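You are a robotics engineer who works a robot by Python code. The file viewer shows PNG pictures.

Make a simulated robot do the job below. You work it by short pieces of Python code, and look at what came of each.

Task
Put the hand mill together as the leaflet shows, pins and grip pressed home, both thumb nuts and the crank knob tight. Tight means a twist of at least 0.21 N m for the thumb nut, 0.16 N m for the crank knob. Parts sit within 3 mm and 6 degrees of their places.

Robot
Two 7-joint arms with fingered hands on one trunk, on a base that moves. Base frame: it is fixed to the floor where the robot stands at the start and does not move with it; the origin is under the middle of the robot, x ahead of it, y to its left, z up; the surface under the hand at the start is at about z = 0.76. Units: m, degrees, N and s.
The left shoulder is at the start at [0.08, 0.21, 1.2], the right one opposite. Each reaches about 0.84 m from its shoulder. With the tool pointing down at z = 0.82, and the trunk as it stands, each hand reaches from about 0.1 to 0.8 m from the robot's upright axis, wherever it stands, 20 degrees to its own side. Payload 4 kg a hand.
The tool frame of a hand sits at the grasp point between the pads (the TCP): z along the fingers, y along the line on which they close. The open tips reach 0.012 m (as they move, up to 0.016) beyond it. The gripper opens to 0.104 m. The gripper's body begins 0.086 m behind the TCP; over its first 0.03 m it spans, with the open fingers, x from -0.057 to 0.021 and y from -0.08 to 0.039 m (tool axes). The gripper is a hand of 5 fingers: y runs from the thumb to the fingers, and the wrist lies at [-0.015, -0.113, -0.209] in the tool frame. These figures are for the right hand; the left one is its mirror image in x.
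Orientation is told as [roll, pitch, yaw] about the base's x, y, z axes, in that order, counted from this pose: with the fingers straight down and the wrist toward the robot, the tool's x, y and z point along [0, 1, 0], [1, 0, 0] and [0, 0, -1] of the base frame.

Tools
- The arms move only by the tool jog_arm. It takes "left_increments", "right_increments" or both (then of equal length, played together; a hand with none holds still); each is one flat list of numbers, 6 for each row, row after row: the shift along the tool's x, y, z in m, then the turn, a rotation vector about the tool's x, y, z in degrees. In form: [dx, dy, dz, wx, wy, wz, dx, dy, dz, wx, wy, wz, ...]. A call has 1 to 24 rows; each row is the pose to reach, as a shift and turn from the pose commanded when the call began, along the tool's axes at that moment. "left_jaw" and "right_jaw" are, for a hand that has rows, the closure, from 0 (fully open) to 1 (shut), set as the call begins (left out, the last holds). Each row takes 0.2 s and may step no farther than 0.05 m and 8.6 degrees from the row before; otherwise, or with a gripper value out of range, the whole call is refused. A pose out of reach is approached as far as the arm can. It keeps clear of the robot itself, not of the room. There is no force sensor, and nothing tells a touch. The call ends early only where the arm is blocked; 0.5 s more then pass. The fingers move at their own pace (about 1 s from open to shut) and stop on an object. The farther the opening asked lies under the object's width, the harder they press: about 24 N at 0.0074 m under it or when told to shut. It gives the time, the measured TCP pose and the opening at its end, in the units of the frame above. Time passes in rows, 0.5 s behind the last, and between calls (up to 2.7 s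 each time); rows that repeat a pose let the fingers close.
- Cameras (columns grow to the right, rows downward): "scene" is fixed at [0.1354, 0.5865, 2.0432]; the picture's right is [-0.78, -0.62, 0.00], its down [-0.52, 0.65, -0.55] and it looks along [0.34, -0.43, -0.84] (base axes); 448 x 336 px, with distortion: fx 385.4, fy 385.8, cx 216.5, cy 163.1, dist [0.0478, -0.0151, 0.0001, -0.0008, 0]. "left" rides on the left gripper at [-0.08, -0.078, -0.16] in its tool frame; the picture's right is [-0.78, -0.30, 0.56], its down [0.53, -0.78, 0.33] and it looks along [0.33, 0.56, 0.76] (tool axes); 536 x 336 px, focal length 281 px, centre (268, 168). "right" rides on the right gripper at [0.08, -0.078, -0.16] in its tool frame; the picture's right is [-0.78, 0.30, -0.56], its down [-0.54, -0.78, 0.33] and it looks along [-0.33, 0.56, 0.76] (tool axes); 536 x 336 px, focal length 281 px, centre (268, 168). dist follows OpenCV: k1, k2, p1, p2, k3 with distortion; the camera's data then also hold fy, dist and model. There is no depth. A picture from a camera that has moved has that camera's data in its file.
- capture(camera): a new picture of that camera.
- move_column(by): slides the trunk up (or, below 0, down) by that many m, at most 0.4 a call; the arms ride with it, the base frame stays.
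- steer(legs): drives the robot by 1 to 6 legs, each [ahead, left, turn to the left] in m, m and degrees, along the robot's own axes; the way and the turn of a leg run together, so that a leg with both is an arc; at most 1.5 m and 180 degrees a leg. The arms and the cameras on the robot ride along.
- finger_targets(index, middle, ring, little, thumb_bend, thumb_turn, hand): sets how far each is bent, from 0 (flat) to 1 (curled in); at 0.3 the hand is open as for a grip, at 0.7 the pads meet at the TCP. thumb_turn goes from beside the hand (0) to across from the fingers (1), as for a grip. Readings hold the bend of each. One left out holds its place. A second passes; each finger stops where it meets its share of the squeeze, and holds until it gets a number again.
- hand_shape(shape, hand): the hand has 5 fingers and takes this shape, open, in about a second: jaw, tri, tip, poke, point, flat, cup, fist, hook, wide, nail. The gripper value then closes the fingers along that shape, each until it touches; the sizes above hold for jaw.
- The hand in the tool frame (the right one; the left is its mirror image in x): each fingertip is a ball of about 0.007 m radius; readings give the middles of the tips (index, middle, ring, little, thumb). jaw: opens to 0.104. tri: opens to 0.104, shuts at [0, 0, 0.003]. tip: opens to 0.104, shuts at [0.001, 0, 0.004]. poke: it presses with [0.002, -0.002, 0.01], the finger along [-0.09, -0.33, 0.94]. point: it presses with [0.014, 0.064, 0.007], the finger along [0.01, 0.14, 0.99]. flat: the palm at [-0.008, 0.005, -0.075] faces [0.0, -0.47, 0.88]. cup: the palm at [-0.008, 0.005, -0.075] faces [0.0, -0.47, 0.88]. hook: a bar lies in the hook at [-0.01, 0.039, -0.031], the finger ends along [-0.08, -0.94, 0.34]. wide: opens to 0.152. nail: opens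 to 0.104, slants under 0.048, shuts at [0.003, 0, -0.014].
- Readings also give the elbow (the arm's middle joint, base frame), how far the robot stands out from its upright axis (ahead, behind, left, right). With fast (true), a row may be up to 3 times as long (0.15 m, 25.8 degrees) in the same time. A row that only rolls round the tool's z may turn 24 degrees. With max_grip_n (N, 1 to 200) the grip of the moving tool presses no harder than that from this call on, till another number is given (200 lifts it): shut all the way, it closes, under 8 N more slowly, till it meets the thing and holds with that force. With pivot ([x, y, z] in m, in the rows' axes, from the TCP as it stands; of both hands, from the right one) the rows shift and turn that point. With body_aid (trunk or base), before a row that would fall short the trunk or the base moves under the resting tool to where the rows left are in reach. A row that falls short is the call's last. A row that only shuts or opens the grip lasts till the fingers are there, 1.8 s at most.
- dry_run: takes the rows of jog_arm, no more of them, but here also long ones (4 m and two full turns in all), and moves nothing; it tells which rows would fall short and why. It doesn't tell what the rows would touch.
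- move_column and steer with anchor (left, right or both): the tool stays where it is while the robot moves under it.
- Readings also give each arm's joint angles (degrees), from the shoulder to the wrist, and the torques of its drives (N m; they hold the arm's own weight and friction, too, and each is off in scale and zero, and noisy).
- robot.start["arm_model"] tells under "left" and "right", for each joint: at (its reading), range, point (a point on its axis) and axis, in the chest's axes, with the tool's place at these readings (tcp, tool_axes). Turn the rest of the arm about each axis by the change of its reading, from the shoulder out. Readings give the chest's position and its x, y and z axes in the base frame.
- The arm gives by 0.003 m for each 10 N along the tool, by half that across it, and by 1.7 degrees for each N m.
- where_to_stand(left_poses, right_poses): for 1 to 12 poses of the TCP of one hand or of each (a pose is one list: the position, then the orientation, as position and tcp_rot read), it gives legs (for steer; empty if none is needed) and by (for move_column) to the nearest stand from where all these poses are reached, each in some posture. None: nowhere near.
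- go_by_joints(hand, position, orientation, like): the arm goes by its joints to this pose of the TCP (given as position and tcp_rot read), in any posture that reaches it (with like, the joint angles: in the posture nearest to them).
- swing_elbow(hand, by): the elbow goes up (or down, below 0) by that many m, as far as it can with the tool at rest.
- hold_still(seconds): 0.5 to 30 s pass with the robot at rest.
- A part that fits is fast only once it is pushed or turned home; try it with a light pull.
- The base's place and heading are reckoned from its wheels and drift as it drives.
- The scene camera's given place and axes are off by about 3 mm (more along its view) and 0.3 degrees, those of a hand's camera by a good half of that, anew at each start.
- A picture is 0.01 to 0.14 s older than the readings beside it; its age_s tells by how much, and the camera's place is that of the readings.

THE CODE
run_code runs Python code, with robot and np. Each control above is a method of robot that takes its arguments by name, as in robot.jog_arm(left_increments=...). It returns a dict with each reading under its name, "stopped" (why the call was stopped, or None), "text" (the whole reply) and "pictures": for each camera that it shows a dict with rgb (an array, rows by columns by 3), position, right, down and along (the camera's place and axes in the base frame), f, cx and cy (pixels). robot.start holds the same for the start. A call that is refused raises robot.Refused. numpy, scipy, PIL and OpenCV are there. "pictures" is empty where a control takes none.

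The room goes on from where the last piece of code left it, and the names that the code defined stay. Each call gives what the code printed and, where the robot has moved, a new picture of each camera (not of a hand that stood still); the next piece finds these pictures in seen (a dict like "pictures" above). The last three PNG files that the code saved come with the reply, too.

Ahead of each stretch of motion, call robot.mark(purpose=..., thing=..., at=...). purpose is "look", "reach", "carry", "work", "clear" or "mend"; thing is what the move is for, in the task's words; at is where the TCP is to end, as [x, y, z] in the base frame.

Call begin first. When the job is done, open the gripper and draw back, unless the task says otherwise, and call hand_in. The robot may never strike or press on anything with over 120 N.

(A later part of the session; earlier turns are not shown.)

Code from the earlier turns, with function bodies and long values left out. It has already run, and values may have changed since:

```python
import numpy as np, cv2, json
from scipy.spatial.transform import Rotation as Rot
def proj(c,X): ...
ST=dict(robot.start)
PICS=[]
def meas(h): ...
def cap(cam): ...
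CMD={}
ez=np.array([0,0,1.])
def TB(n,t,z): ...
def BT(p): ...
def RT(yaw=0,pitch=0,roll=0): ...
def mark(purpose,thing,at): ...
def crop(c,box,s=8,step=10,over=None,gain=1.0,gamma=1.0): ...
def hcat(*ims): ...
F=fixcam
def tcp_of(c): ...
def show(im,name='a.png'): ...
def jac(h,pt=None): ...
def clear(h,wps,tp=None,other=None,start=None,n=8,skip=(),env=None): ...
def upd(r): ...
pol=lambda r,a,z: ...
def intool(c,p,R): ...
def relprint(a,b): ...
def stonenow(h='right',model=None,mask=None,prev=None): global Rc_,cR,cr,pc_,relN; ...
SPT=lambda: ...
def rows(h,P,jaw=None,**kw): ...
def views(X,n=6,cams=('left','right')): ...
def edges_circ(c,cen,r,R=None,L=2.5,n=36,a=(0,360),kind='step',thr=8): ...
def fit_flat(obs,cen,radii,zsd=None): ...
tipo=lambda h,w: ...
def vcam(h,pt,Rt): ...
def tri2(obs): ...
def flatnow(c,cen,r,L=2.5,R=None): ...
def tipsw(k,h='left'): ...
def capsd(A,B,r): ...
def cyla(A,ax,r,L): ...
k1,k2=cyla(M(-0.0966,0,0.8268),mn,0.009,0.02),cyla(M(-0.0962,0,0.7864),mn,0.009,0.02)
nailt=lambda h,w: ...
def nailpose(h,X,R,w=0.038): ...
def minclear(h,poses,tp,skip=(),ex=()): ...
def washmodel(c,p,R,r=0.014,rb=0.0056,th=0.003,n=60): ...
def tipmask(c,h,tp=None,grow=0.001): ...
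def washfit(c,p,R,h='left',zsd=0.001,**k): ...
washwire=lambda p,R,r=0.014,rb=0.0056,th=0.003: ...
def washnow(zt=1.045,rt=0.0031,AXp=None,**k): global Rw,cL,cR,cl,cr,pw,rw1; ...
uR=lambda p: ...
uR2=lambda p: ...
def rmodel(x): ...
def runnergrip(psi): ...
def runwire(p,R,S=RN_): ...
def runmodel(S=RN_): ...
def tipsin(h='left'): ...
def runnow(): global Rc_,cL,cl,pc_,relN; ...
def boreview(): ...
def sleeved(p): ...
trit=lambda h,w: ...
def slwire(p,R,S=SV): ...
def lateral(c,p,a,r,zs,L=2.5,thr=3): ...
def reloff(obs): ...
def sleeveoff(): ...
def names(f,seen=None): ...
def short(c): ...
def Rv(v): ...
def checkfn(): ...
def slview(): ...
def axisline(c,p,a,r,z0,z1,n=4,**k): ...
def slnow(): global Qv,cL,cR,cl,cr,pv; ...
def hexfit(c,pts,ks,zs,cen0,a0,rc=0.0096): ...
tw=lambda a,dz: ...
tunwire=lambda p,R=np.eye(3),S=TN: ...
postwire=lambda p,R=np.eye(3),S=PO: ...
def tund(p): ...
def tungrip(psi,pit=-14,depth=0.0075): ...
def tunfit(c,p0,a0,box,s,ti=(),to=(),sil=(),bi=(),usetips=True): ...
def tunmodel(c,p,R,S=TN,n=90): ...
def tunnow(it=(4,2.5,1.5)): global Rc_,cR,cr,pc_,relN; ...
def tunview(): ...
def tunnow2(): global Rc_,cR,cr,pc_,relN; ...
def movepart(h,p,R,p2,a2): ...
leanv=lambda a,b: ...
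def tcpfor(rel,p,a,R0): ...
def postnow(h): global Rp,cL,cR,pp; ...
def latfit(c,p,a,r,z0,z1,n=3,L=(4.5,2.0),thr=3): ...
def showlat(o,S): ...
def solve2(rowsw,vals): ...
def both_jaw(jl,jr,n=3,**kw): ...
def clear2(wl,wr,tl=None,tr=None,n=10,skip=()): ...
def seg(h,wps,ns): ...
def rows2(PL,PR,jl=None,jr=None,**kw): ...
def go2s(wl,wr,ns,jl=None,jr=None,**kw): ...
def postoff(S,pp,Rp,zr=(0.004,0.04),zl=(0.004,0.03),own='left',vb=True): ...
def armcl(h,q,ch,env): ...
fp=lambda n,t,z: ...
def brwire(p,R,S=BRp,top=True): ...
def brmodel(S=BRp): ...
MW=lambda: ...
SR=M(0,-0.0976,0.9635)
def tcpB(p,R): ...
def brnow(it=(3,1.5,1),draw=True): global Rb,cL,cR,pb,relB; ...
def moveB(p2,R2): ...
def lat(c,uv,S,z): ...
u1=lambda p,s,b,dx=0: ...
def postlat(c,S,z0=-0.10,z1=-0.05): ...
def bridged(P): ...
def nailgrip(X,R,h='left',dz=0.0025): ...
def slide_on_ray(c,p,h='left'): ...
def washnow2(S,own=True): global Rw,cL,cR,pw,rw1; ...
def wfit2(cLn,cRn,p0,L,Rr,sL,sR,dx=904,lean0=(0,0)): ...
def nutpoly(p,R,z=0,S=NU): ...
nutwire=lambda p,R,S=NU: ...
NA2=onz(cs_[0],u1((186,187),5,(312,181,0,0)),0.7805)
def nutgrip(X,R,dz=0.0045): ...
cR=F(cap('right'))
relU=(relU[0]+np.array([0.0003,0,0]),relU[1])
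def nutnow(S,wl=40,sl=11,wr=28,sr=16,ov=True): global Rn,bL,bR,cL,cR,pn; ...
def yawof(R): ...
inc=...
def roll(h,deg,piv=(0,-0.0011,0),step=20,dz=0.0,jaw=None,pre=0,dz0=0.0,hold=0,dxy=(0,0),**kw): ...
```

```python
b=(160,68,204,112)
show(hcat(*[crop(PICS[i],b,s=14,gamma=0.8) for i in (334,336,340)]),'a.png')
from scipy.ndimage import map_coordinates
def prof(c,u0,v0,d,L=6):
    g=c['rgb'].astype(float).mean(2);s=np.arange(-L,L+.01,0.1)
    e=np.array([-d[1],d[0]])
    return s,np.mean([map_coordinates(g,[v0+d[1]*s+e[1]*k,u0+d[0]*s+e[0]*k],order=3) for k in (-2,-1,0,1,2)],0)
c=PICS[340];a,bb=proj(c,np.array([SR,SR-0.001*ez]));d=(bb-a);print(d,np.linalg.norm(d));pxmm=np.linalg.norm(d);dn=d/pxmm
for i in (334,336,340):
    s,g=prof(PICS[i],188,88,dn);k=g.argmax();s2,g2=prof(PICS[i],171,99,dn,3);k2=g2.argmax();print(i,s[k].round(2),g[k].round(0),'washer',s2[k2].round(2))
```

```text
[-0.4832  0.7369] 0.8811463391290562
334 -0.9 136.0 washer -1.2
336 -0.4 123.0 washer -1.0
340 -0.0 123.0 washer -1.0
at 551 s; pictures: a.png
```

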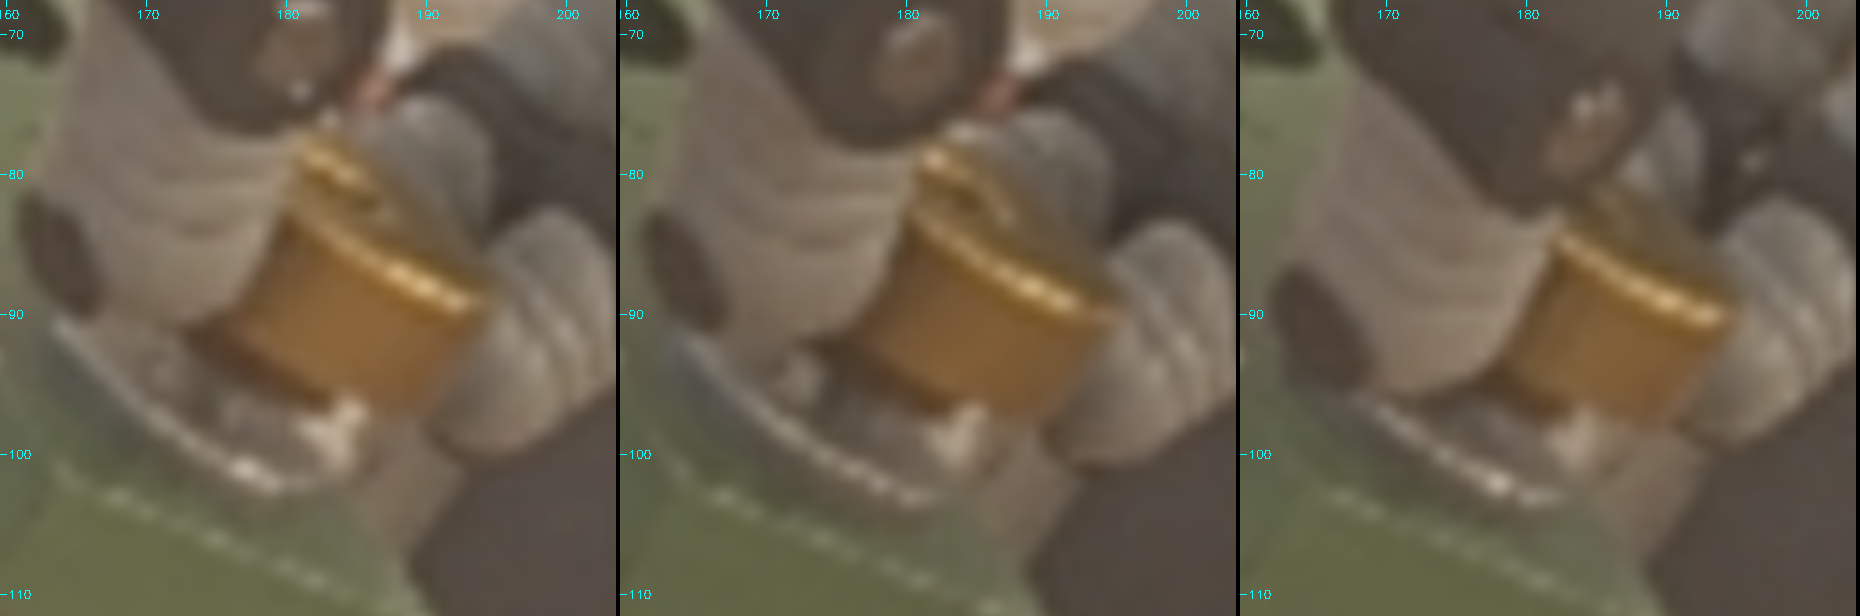

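```python
p0,R0=CMD['left']
for degs in ([10,20,30,40,50,60,70,80],):
    inc=[]
    for d in degs: inc+=[0,0,0,0,0,float(-d)]
    print(robot.dry_run(left_increments=inc)['text'][:500])
inc=[]
for d in range(20,241,20): inc+=[0,0,0,0,0,float(d)]
print(robot.dry_run(left_increments=inc)['text'][:500])
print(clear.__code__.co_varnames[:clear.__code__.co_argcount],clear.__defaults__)
for y in (80,60,40,0,-60,-90,-110,-130,-150,-170):
    print(y,end=' ');clear('left',[(p0-0.004*ez,RT(y-1))],tp=trit('left',0.032),start=(p0-0.004*ez,RT(y)))
```

```text
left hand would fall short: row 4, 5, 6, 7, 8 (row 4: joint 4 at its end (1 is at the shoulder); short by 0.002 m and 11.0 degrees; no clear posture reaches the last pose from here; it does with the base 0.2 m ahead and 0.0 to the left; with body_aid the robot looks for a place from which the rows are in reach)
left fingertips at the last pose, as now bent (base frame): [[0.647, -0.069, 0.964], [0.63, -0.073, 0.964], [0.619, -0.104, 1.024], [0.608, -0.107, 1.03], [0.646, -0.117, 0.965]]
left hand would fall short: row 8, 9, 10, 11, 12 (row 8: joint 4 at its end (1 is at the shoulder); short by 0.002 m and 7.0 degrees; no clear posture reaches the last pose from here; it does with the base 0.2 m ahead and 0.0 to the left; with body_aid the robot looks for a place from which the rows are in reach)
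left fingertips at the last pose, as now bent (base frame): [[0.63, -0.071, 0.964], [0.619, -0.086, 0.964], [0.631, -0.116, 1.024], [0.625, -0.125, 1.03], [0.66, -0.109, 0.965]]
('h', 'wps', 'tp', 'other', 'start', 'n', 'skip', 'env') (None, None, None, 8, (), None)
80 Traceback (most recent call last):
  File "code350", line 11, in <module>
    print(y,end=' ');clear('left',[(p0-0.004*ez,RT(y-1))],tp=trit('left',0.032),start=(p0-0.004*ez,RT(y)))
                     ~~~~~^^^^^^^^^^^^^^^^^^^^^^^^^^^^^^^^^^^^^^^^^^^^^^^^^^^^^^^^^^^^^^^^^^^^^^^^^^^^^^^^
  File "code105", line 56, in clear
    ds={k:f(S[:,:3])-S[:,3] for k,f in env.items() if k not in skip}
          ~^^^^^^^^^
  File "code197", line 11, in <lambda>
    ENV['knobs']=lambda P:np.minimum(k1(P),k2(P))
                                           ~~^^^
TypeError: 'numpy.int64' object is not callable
at 551 s; pictures: scene
```

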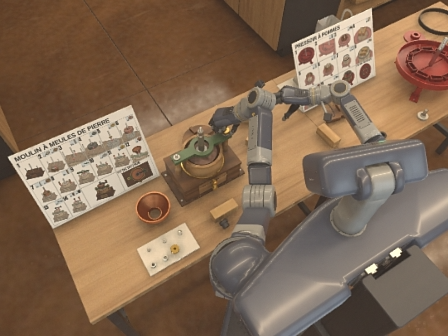

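```python
import linecache
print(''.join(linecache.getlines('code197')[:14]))
print(k1,[c.cell_contents for c in (k1.__closure__ or [])])
print(checkfn())
print(type(k2))
```

```text
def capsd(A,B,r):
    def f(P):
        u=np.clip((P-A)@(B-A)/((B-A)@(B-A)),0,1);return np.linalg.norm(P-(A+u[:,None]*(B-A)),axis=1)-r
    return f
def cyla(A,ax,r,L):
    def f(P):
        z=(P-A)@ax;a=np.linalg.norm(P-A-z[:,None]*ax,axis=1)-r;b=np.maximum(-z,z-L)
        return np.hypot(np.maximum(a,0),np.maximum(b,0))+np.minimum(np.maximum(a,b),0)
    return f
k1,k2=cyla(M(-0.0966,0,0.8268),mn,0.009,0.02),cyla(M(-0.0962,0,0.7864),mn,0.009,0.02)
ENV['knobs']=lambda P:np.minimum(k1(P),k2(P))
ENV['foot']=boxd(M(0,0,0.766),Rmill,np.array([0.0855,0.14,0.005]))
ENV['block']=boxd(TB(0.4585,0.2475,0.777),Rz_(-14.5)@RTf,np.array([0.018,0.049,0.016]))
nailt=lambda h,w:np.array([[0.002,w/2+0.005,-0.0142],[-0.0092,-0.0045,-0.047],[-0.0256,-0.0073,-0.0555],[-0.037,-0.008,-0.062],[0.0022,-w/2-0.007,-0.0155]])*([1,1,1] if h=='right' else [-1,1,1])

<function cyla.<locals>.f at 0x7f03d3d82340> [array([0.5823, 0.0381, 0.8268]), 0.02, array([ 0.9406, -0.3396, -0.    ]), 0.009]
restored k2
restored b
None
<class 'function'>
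at 551 s; pictures: none, as the robot has not moved
```

```python
p0,R0=CMD['left']
for yy in (68,55,40,0,-60,-90,-100):
    print(yy,end=' ');clear('left',[(p0-0.004*ez,RT(yy-1))],tp=trit('left',0.032),start=(p0-0.004*ez,RT(yy)),other=CMD['right'])
```

```text
68 left {'bridge': (6, np.float64(0.12), 19), 'studR': (10, np.float64(1.0), 51), 'postR': (23, np.float64(1.0), 51)}
55 left {'bridge': (6, np.float64(0.12), 19), 'studR': (10, np.float64(0.12), 51), 'postR': (23, np.float64(0.12), 51)}
40 left {'bridge': (6, np.float64(0.12), 51), 'studR': (10, np.float64(0.12), 51), 'postR': (23, np.float64(0.12), 51), 'sleeve': (25, np.float64(1.0), 36), 'spindle': (28, np.float64(1.0), 36)}
0 left {'bridge': (7, np.float64(1.0), 51), 'studR': (11, np.float64(0.12), 51), 'postR': (24, np.float64(0.12), 51)}
-60 left {'bridge': (6, np.float64(0.12), 51), 'studR': (12, np.float64(0.12), 51), 'postR': (24, np.float64(1.0), 19), 'spindle': (29, np.float64(1.0), 52)}
-90 left {'bridge': (6, np.float64(0.12), 51), 'studR': (13, np.float64(0.12), 51), 'postR': (24, np.float64(1.0), 19)}
-100 left {'bridge': (6, np.float64(0.12), 51), 'studR': (13, np.float64(0.12), 51), 'postR': (24, np.float64(0.12), 19)}
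at 551 s; pictures: none, as the robot has not moved
```

```python
def nuth(c,ref=(188,88),wref=(171,99)):
    s_,g_=prof(c,ref[0],ref[1],dn,6);ka=g_.argmax();s2_,g2_=prof(c,wref[0],wref[1],dn,3);kb=g2_.argmax()
    return round((s_[ka]-s2_[kb]-0.6)/pxmm,2)
print(nuth(PICS[336]),nuth(PICS[340]))
mark('work','thumb nut',CMD['left'][0]-0.001*ez)
roll('left',132,jaw=1,pre=2,dz=0.001)
cA=F(cap('left'));print(np.array(ST['left_fingertips'])[[0,1,4]].tolist())
roll('left',-147,jaw=0.70,pre=1,dz0=-0.0005)
nutnow(SR,ov=False);print('sunk',nuth(cR))
show(hcat(crop(PICS[337],(235,181,315,261),s=11,gamma=0.8),crop(cA,(235,181,315,261),s=11,gamma=0.8)),'b.png')
```

```text
-0.0 0.45
left T [0.6297 0.1422 0.9667] yaw -92.4 cmd -92.0 w 0.0203 err [ 0.2  0.3 -0.2] stopped None t 553.7 tq [-1.89, 17.16, -0.6, 3.68, 0.92, -0.07, 0.11]
pic 341 left
[[-0.0085, 0.0157, 0.0037], [0.0087, 0.0151, 0.0024], [0.0, -0.0212, 0.0029]]
left T [0.6303 0.1431 0.9676] yaw 55.2 cmd 55.0 w 0.0308 err [ 0.2 -0.8  0.2] stopped None t 557.1 tq [-0.49, 18.39, -1.75, 4.11, -0.8, -0.04, 0.06]
pic 342 left
pic 343 right
(235, 180, 315, 260) (152, 59, 208, 115)
nut top [0.3 0.1 7.1] [[-0.0091, 0.0219, 0.0037], [0.0075, 0.0223, 0.0028], [0.0, -0.0238, 0.0032]] [-44.5, 73.3, 17.4, 28.0, -54.6, -98.8, 85.0] [0.31 0.23 1.11]
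sunk 1.25
at 557 s; pictures: scene, left, a.png, b.png
```

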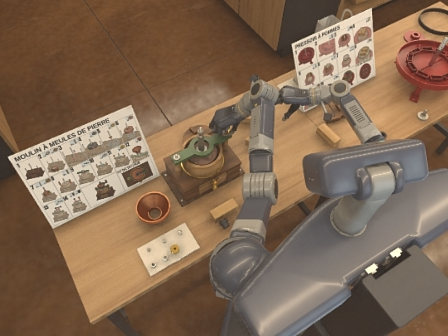

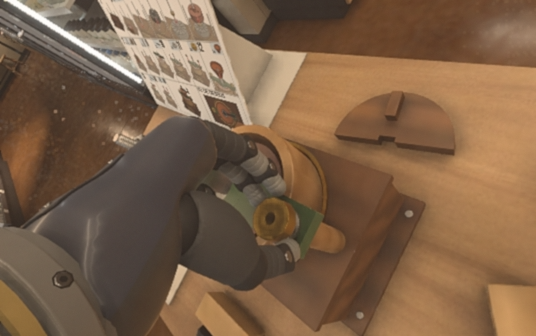

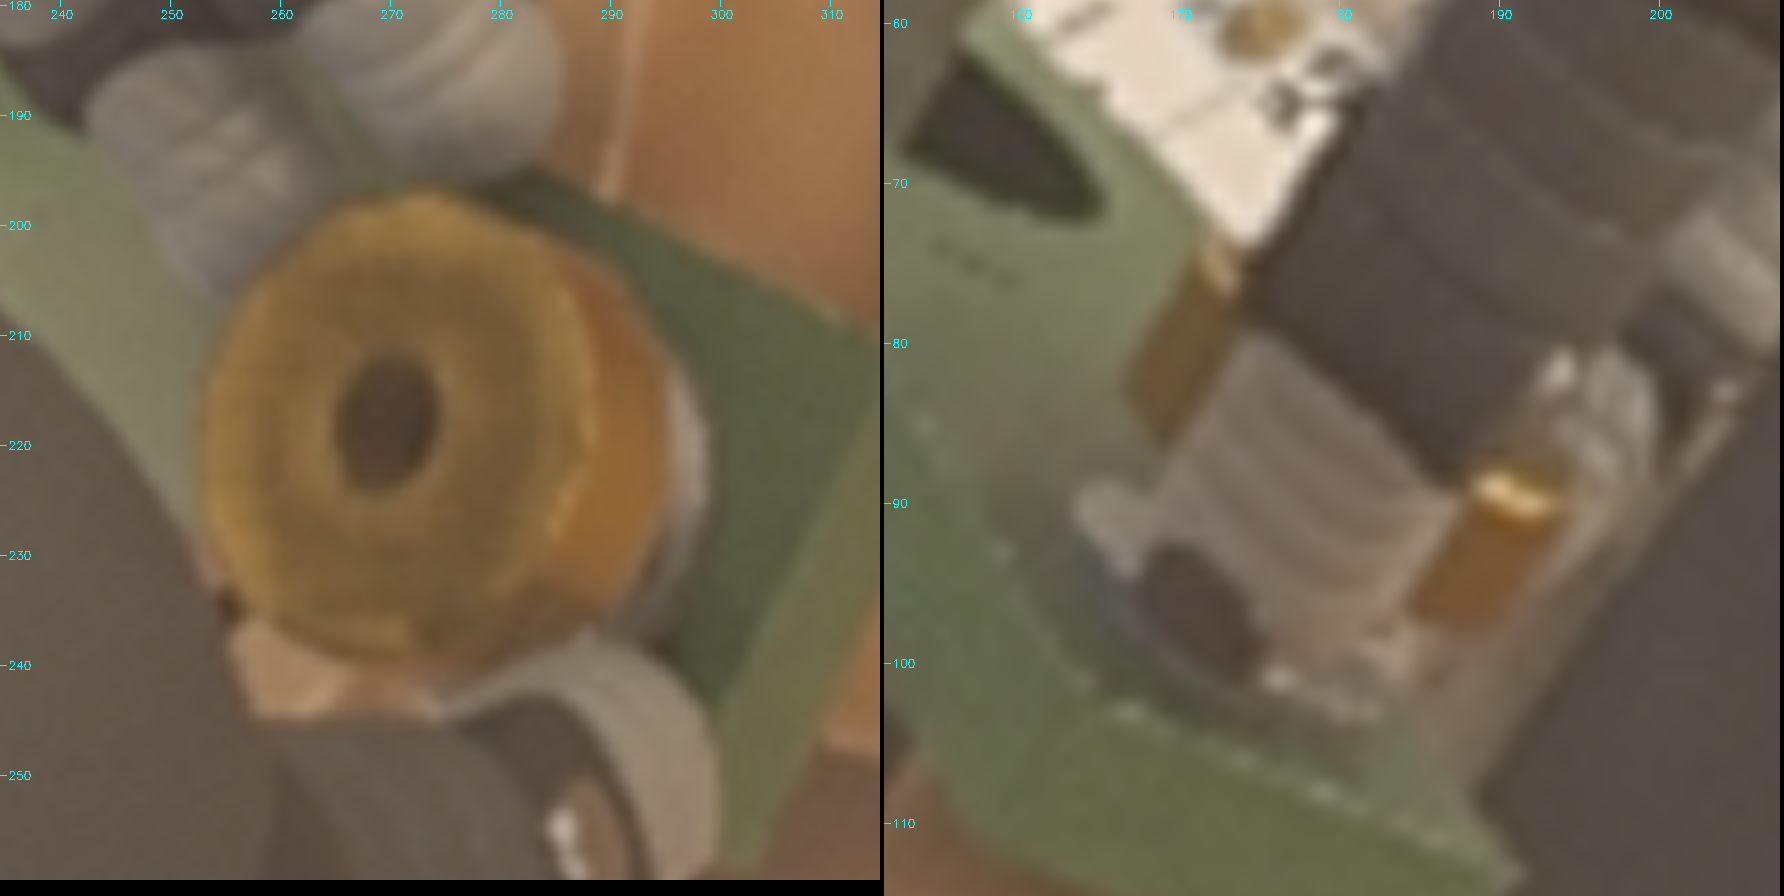

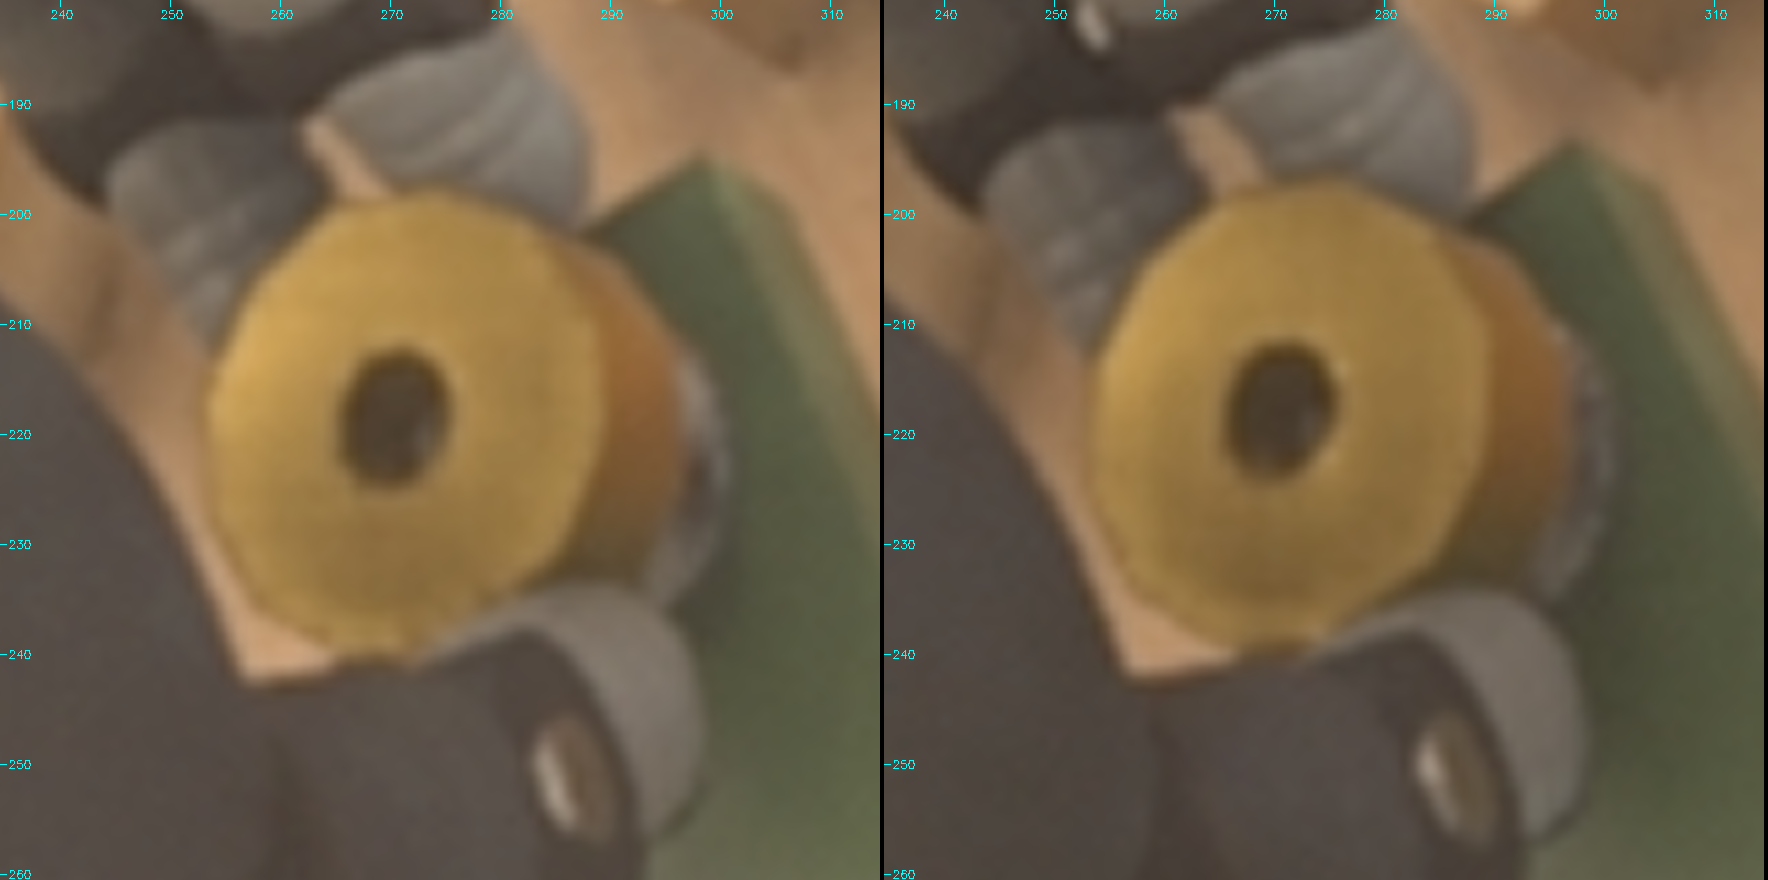

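```python
def unwarp(c,X,half=0.02,n=400,gamma=0.8):
    """top view (T axes: up = n, left = t) of the plane through X"""
    g=np.linspace(half,-half,n);A,B=np.meshgrid(g,g,indexing='ij')
    en=TB(1,0,0)-TB(0,0,0);et=TB(0,1,0)-TB(0,0,0)
    P=X+A[...,None]*en+B[...,None]*et;uv=proj(c,P.reshape(-1,3))
    im=np.stack([map_coordinates(c['rgb'][...,k].astype(float),[uv[:,1],uv[:,0]],order=3) for k in range(3)],-1).reshape(n,n,3)
    return (np.clip(im/255,0,1)**gamma*255).astype(np.uint8)
from PIL import Image
ims=[]
for i in (333,335,337,339,341,342):
    c=PICS[i];pt,Rt=tcp_of(c);ims.append(unwarp(c,pt+Rt@relU[0],n=560));print(i,round(yawof(Rt),1))
Image.fromarray(np.vstack([np.hstack(ims[:3]),np.hstack(ims[3:])])).save('a.png')
b=(160,68,204,112)
show(hcat(*[crop(PICS[i],(160,68,204,112),s=14,gamma=0.8) for i in (336,340,343)]),'b.png')
checkfn()
```

```text
333 28.1
335 28.1
337 -89.7
339 40.2
341 -92.3
342 55.2
restored b
at 557 s; pictures: a.png, b.png
```

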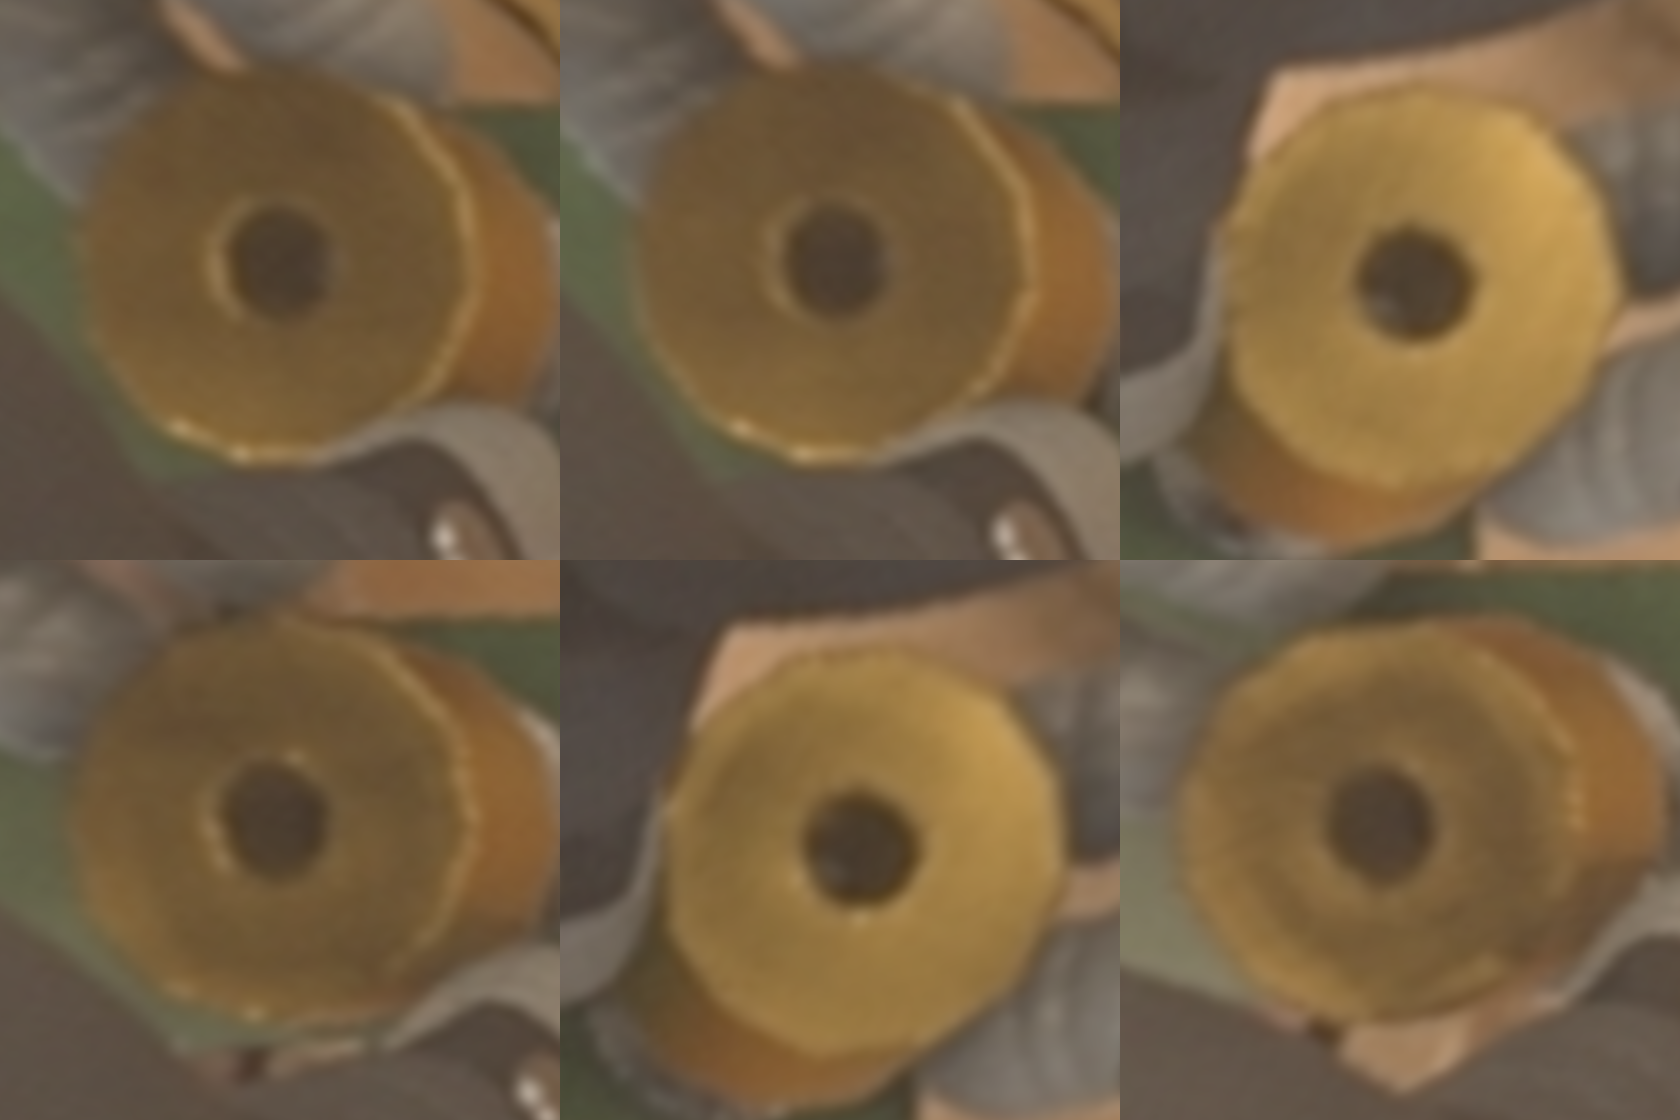

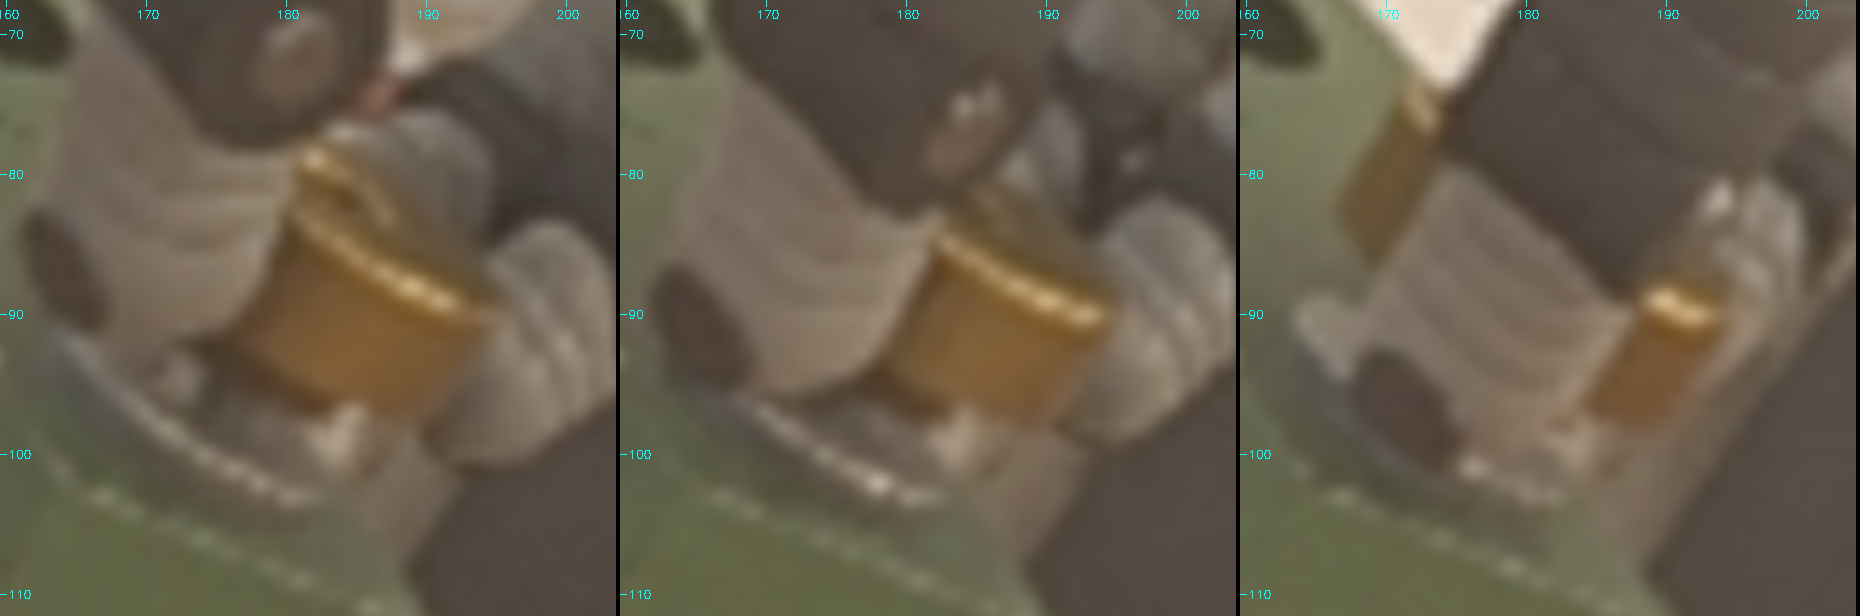

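```python
en=TB(1,0,0)-TB(0,0,0);et=TB(0,1,0)-TB(0,0,0)
def nutphase(c,X,plot=None):
    """phase (deg, clockwise from n, modulo 30) of the 12-gon's corners, from the colour edge"""
    rgb=c['rgb'].astype(float)
    th=np.radians(np.arange(0,360,2.));rr=np.arange(0.0125,0.0165,0.00005)
    # centre from the dark bore
    g=np.linspace(-0.006,0.006,61);A,B=np.meshgrid(g,g,indexing='ij');uv=proj(c,(X+A[...,None]*en+B[...,None]*et).reshape(-1,3))
    val=map_coordinates(rgb[...,0],[uv[:,1],uv[:,0]],order=1).reshape(61,61);thr=(np.percentile(val,8)+np.percentile(val,70))/2;m=val<thr
    X=X+A[m].mean()*en+B[m].mean()*et
    P=X+rr[None,:,None]*(np.cos(th)[:,None,None]*en-np.sin(th)[:,None,None]*et);uv=proj(c,P.reshape(-1,3))
    I=np.stack([map_coordinates(rgb[...,k],[uv[:,1],uv[:,0]],order=3) for k in range(3)],-1).reshape(len(th),len(rr),3)
    ye=(I[...,0]+I[...,1])/2-I[...,2]
    from scipy.ndimage import gaussian_filter1d
    G=-gaussian_filter1d(ye,4,axis=1,order=1);kk=G[:,8:-8].argmax(1)+8;r=rr[kk];wt=G[np.arange(len(th)),kk];ok=wt>np.percentile(wt,45)
    D=np.c_[np.ones_like(th),np.cos(th),np.sin(th),np.cos(2*th),np.sin(2*th),np.cos(12*th),np.sin(12*th)]
    for it in range(4):
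        x=np.linalg.lstsq(D[ok],r[ok],rcond=None)[0];res=r-D@x;ok=ok&(abs(res)<max(2.5*res[ok].std(),1e-4))
    return round(np.degrees(np.arctan2(x[6],x[5]))/12%30,1),round(np.hypot(x[5],x[6])*1000,2),round(res[ok].std()*1000,2),int(ok.sum()),round(x[0]*1000,2)
for i in (333,335,337,339,341,342):
    c=PICS[i];pt,Rt=tcp_of(c);print(i,round(yawof(Rt),1),nutphase(c,pt+Rt@relU[0]))
```

```text
333 28.1 (np.float64(7.3), np.float64(0.12), np.float64(0.2), 91, np.float64(14.51))
335 28.1 (np.float64(7.4), np.float64(0.15), np.float64(0.17), 96, np.float64(14.57))
337 -89.7 (np.float64(8.3), np.float64(0.08), np.float64(0.35), 98, np.float64(14.62))
339 40.2 (np.float64(5.3), np.float64(0.29), np.float64(0.18), 90, np.float64(14.99))
341 -92.3 (np.float64(11.0), np.float64(0.12), np.float64(0.3), 98, np.float64(14.76))
342 55.2 (np.float64(10.7), np.float64(0.15), np.float64(0.15), 94, np.float64(14.97))
at 557 s; pictures: none, as the robot has not moved
```

```python
LOG=[]
def stroke(h='left',deg=147,back=147,dz=0.0007,up=0.0002,S=None,pre=2,opn=0.70,**kw):
    roll(h,deg,jaw=1,pre=pre,dz=dz,**kw)
    ca=F(cap(h));pt,Rt=tcp_of(ca);print('  held',np.array(ST[h+'_fingertips'])[[0,1,4]].tolist(),nutphase(ca,pt+Rt@relU[0])[:2])
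    LOG.append(ca)
    if back:
        roll(h,-back,jaw=opn,pre=1,dz0=-up)
        cb=F(cap(h));pt,Rt=tcp_of(cb);print('  open',nutphase(cb,pt+Rt@relU[0])[:2]);LOG.append(cb)
mark('work','thumb nut',CMD['left'][0]-0.001*ez)
stroke();c1=F(cap('right'))
stroke();c2=F(cap('right'))
show(hcat(*[crop(c,(160,68,204,112),s=14,gamma=0.8) for c in (PICS[343],c1,c2)]),'b.png')
ims=[]
for c in LOG[-4:]:
    pt,Rt=tcp_of(c);ims.append(unwarp(c,pt+Rt@relU[0],n=440))
Image.fromarray(np.hstack(ims)).save('a.png')
```

```text
left T [0.6284 0.1436 0.9661] yaw -91.9 cmd -92.0 w 0.0209 err [-1.1  1.7 -0.6] stopped None t 560.4 tq [-1.58, 20.34, -0.1, 4.63, 1.31, 0.74, -0.07]
pic 344 left
  held [[-0.0087, 0.0166, 0.0035], [0.0084, 0.0166, 0.003], [-0.001, -0.0188, 0.0027]] (np.float64(10.0), np.float64(0.16))
left T [0.6295 0.1455 0.9668] yaw 55.2 cmd 55.0 w 0.0329 err [-0.6  1.6 -0.1] stopped None t 563.8 tq [-0.2, 18.87, -1.95, 4.25, -0.83, -0.04, 0.07]
pic 345 left
  open (np.float64(6.2), np.float64(0.13))
pic 346 right
left T [0.6298 0.1428 0.9675] yaw -91.9 cmd -92.0 w 0.0212 err [0.3 0.9 1.3] stopped None t 567.2 tq [-0.99, 19.42, -0.12, 4.16, 1.18, 1.16, -0.13]
pic 347 left
  held [[-0.0083, 0.0158, 0.004], [0.0083, 0.0159, 0.003], [-0.0005, -0.0197, 0.003]] (np.float64(25.3), np.float64(0.18))
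left T [0.6294 0.1455 0.966 ] yaw 55.2 cmd 55.0 w 0.0312 err [-0.7  1.5 -0.4] stopped None t 570.3 tq [-1.12, 18.71, -2.0, 4.77, -0.95, -0.08, 0.02]
pic 348 left
  open (np.float64(27.6), np.float64(0.12))
pic 349 right
at 570 s; pictures: scene, b.png, a.png
```

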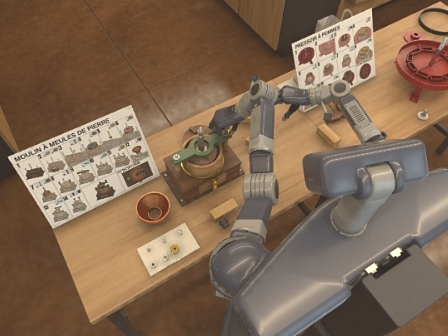

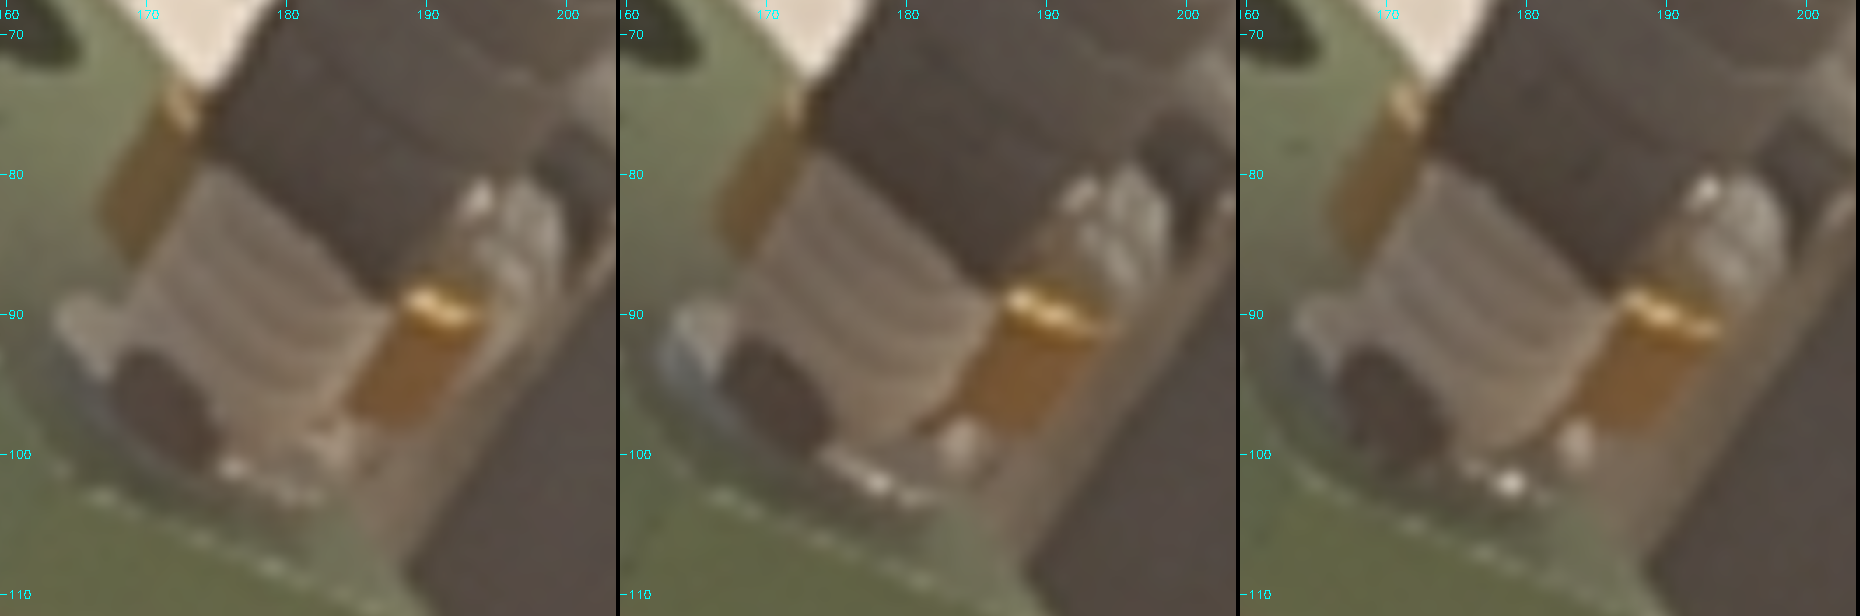

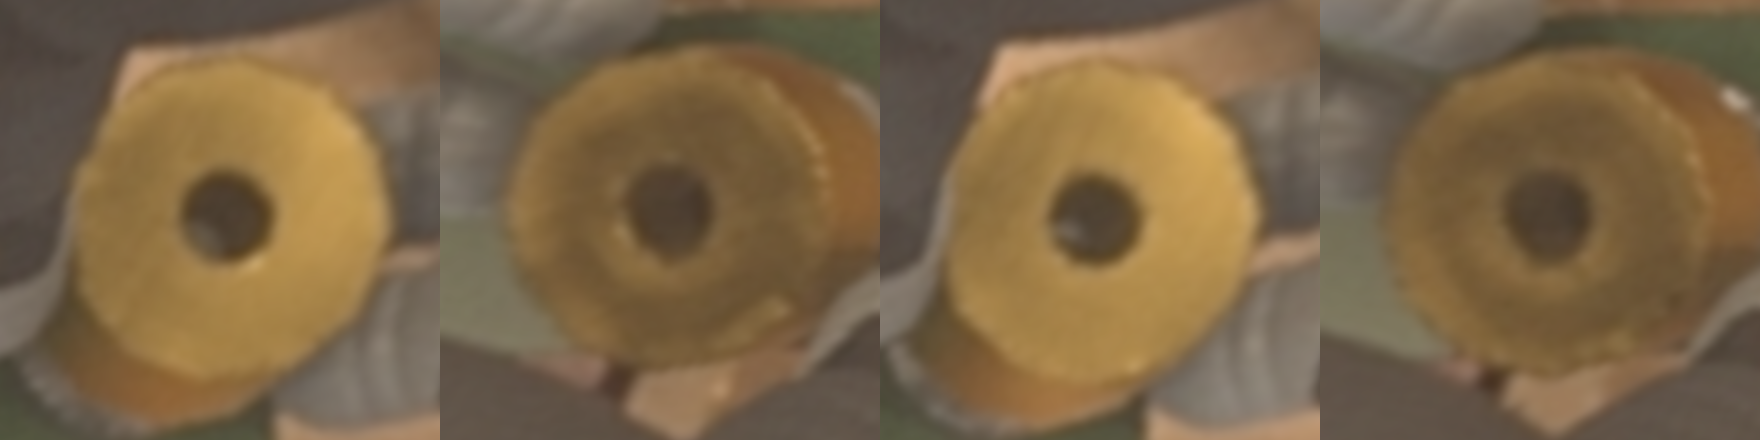

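```python
cands=[]
for i,c in PICS.items():
    try:
        X=NA2-0.008*ez;d=X-c['position'];dist=np.linalg.norm(d)
        if d@c['along']<0.05: continue
        u_,v_=proj(c,X[None])[0]
        if 20<u_<c['rgb'].shape[1]-20 and 20<v_<316 and i>200: cands.append((i,round(dist,3),round(np.degrees(np.arcsin(-d[2]/dist)),0),int(u_),int(v_)))
    except Exception as e: pass
print(sorted(cands,key=lambda x:x[2])[:40])
```

```text
Traceback (most recent call last):
  File "code357", line 2, in <module>
    for i,c in PICS.items():
               ^^^^^^^^^^
AttributeError: 'list' object has no attribute 'items'
at 570 s; pictures: none, as the robot has not moved
```

```python
def views(X,i0=0,maxd=0.6):
    out=[]
    for i,c in enumerate(PICS):
        if i<i0 or c is None: continue
        d=X-c['position'];dist=np.linalg.norm(d)
        if d@c['along']<0.05 or dist>maxd: continue
        u_,v_=proj(c,X[None])[0]
        if 15<u_<c['rgb'].shape[1]-15 and 15<v_<321: out.append((i,round(float(dist),3),int(np.degrees(np.arcsin(-d[2]/dist))),int(u_),int(v_)))
    return out
vs=views(NA2-0.008*ez,100);print(sorted(vs,key=lambda x:x[2])[:30]);print(sorted(vs,key=lambda x:x[1])[:15])
```

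```text
[(195, 0.403, 21, 146, 189), (197, 0.313, 25, 163, 199), (200, 0.287, 29, 115, 274), (199, 0.293, 31, 133, 276), (201, 0.299, 33, 141, 277), (327, 0.221, 47, 227, 252), (227, 0.313, 49, 436, 39), (228, 0.335, 52, 438, 61), (325, 0.243, 52, 248, 255), (225, 0.339, 53, 438, 67), (328, 0.25, 53, 255, 258), (319, 0.178, 55, 375, 115), (186, 0.218, 56, 187, 230), (317, 0.194, 57, 381, 126), (187, 0.234, 59, 199, 238), (320, 0.199, 59, 384, 136), (184, 0.247, 61, 206, 245), (308, 0.163, 66, 343, 211), (306, 0.183, 69, 355, 223), (309, 0.187, 70, 359, 221)]
[(308, 0.163, 66, 343, 211), (319, 0.178, 55, 375, 115), (306, 0.183, 69, 355, 223), (309, 0.187, 70, 359, 221), (317, 0.194, 57, 381, 126), (320, 0.199, 59, 384, 136), (186, 0.218, 56, 187, 230), (327, 0.221, 47, 227, 252), (187, 0.234, 59, 199, 238), (325, 0.243, 52, 248, 255), (184, 0.247, 61, 206, 245), (328, 0.25, 53, 255, 258), (200, 0.287, 29, 115, 274), (199, 0.293, 31, 133, 276), (201, 0.299, 33, 141, 277)]
at 570 s; pictures: none, as the robot has not moved
```

```python
ims=[]
for i in (197,200,327,319):
    c=PICS[i];u_,v_=proj(c,(NA2-0.008*ez)[None])[0];hw=int(281*0.03/np.linalg.norm(NA2-c['position']))+2
    ims.append(crop(c,(int(u_-hw),int(v_-hw),int(u_+hw),int(v_+hw)),s=int(440/hw),gamma=0.8))
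show(hcat(*ims[:2]),'a.png');show(hcat(*ims[2:]),'b.png')
```

```text
at 570 s; pictures: a.png, b.png
```

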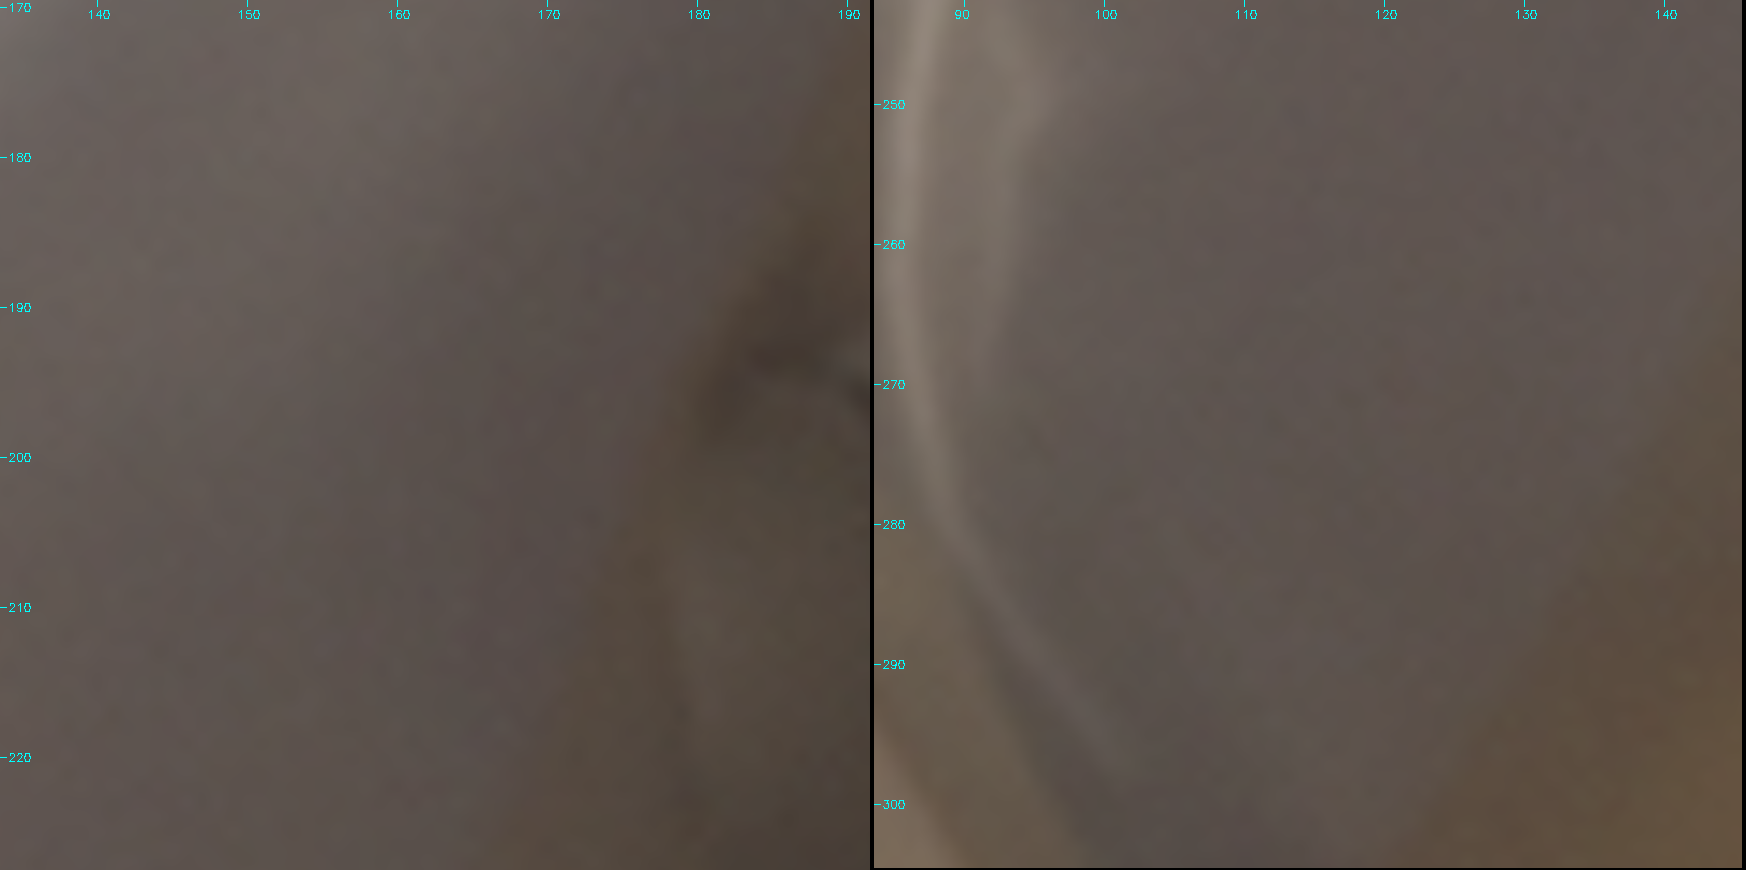

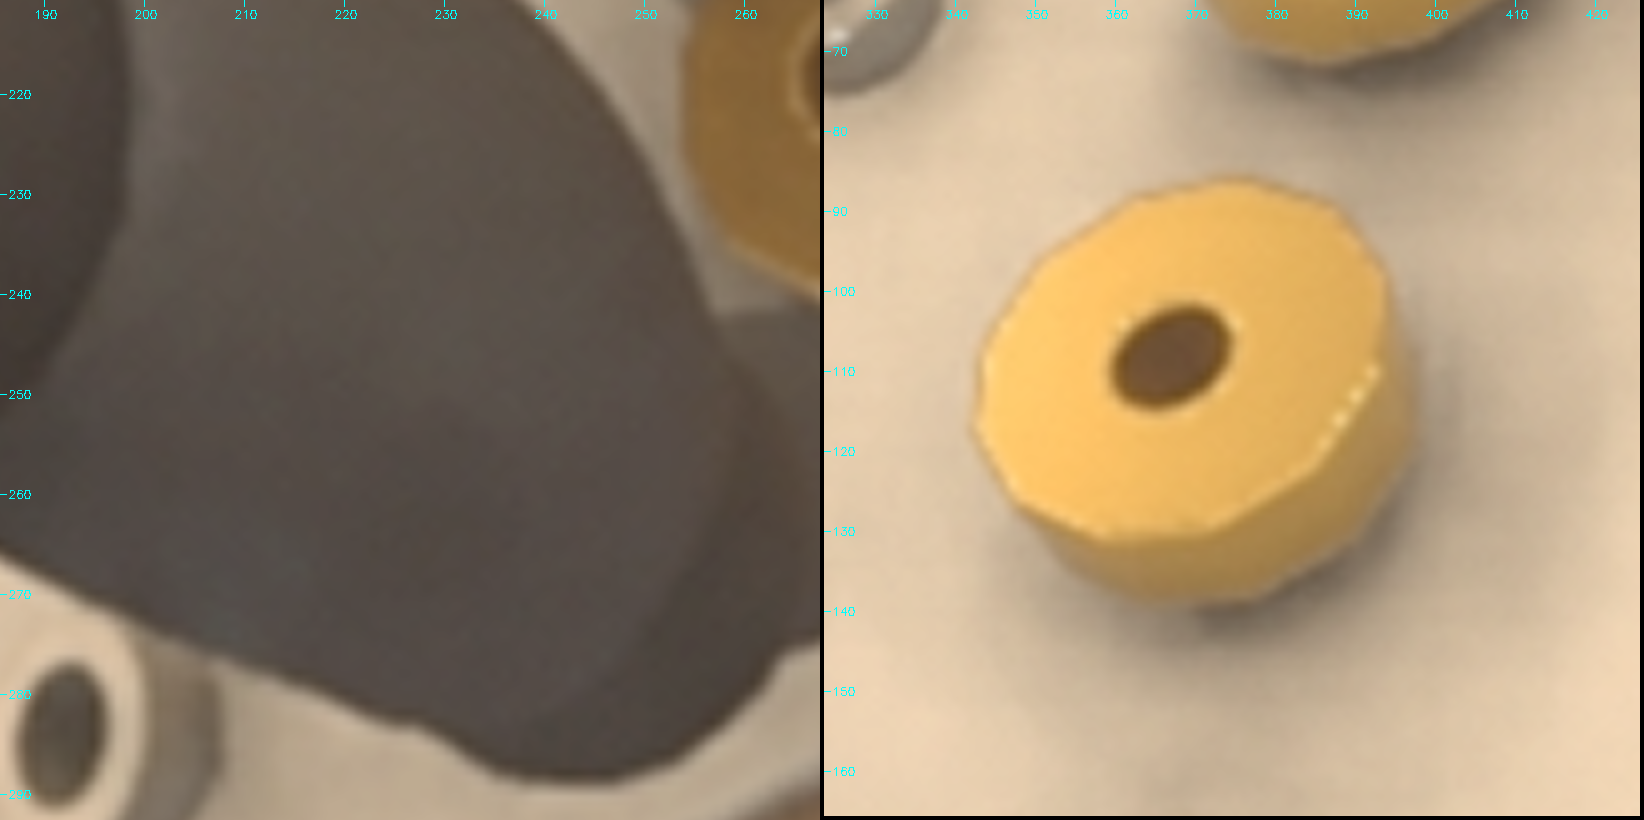

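```python
for i in range(326,335): print(i,PICS[i]['rgb'].shape,BT(PICS[i]['position']).round(3))
ids=[i for i in range(326,335) if np.linalg.norm(PICS[i]['position']-PICS[334]['position'])<0.01]
show(hcat(*[crop(PICS[i],(160,58,208,112),s=13,gamma=0.6) for i in ids[-3:]]),'a.png')
```

```text
326 (336, 536, 3) [ 0.459 -0.133  1.048]
327 (336, 536, 3) [0.33  0.351 0.937]
328 (336, 536, 3) [0.331 0.35  0.974]
329 (336, 536, 3) [0.601 0.036 1.135]
330 (336, 536, 3) [ 0.46  -0.133  1.048]
331 (336, 536, 3) [0.6   0.035 1.128]
332 (336, 536, 3) [ 0.459 -0.133  1.047]
333 (336, 536, 3) [0.6   0.035 1.128]
334 (336, 536, 3) [ 0.459 -0.133  1.047]
at 570 s; pictures: a.png
```

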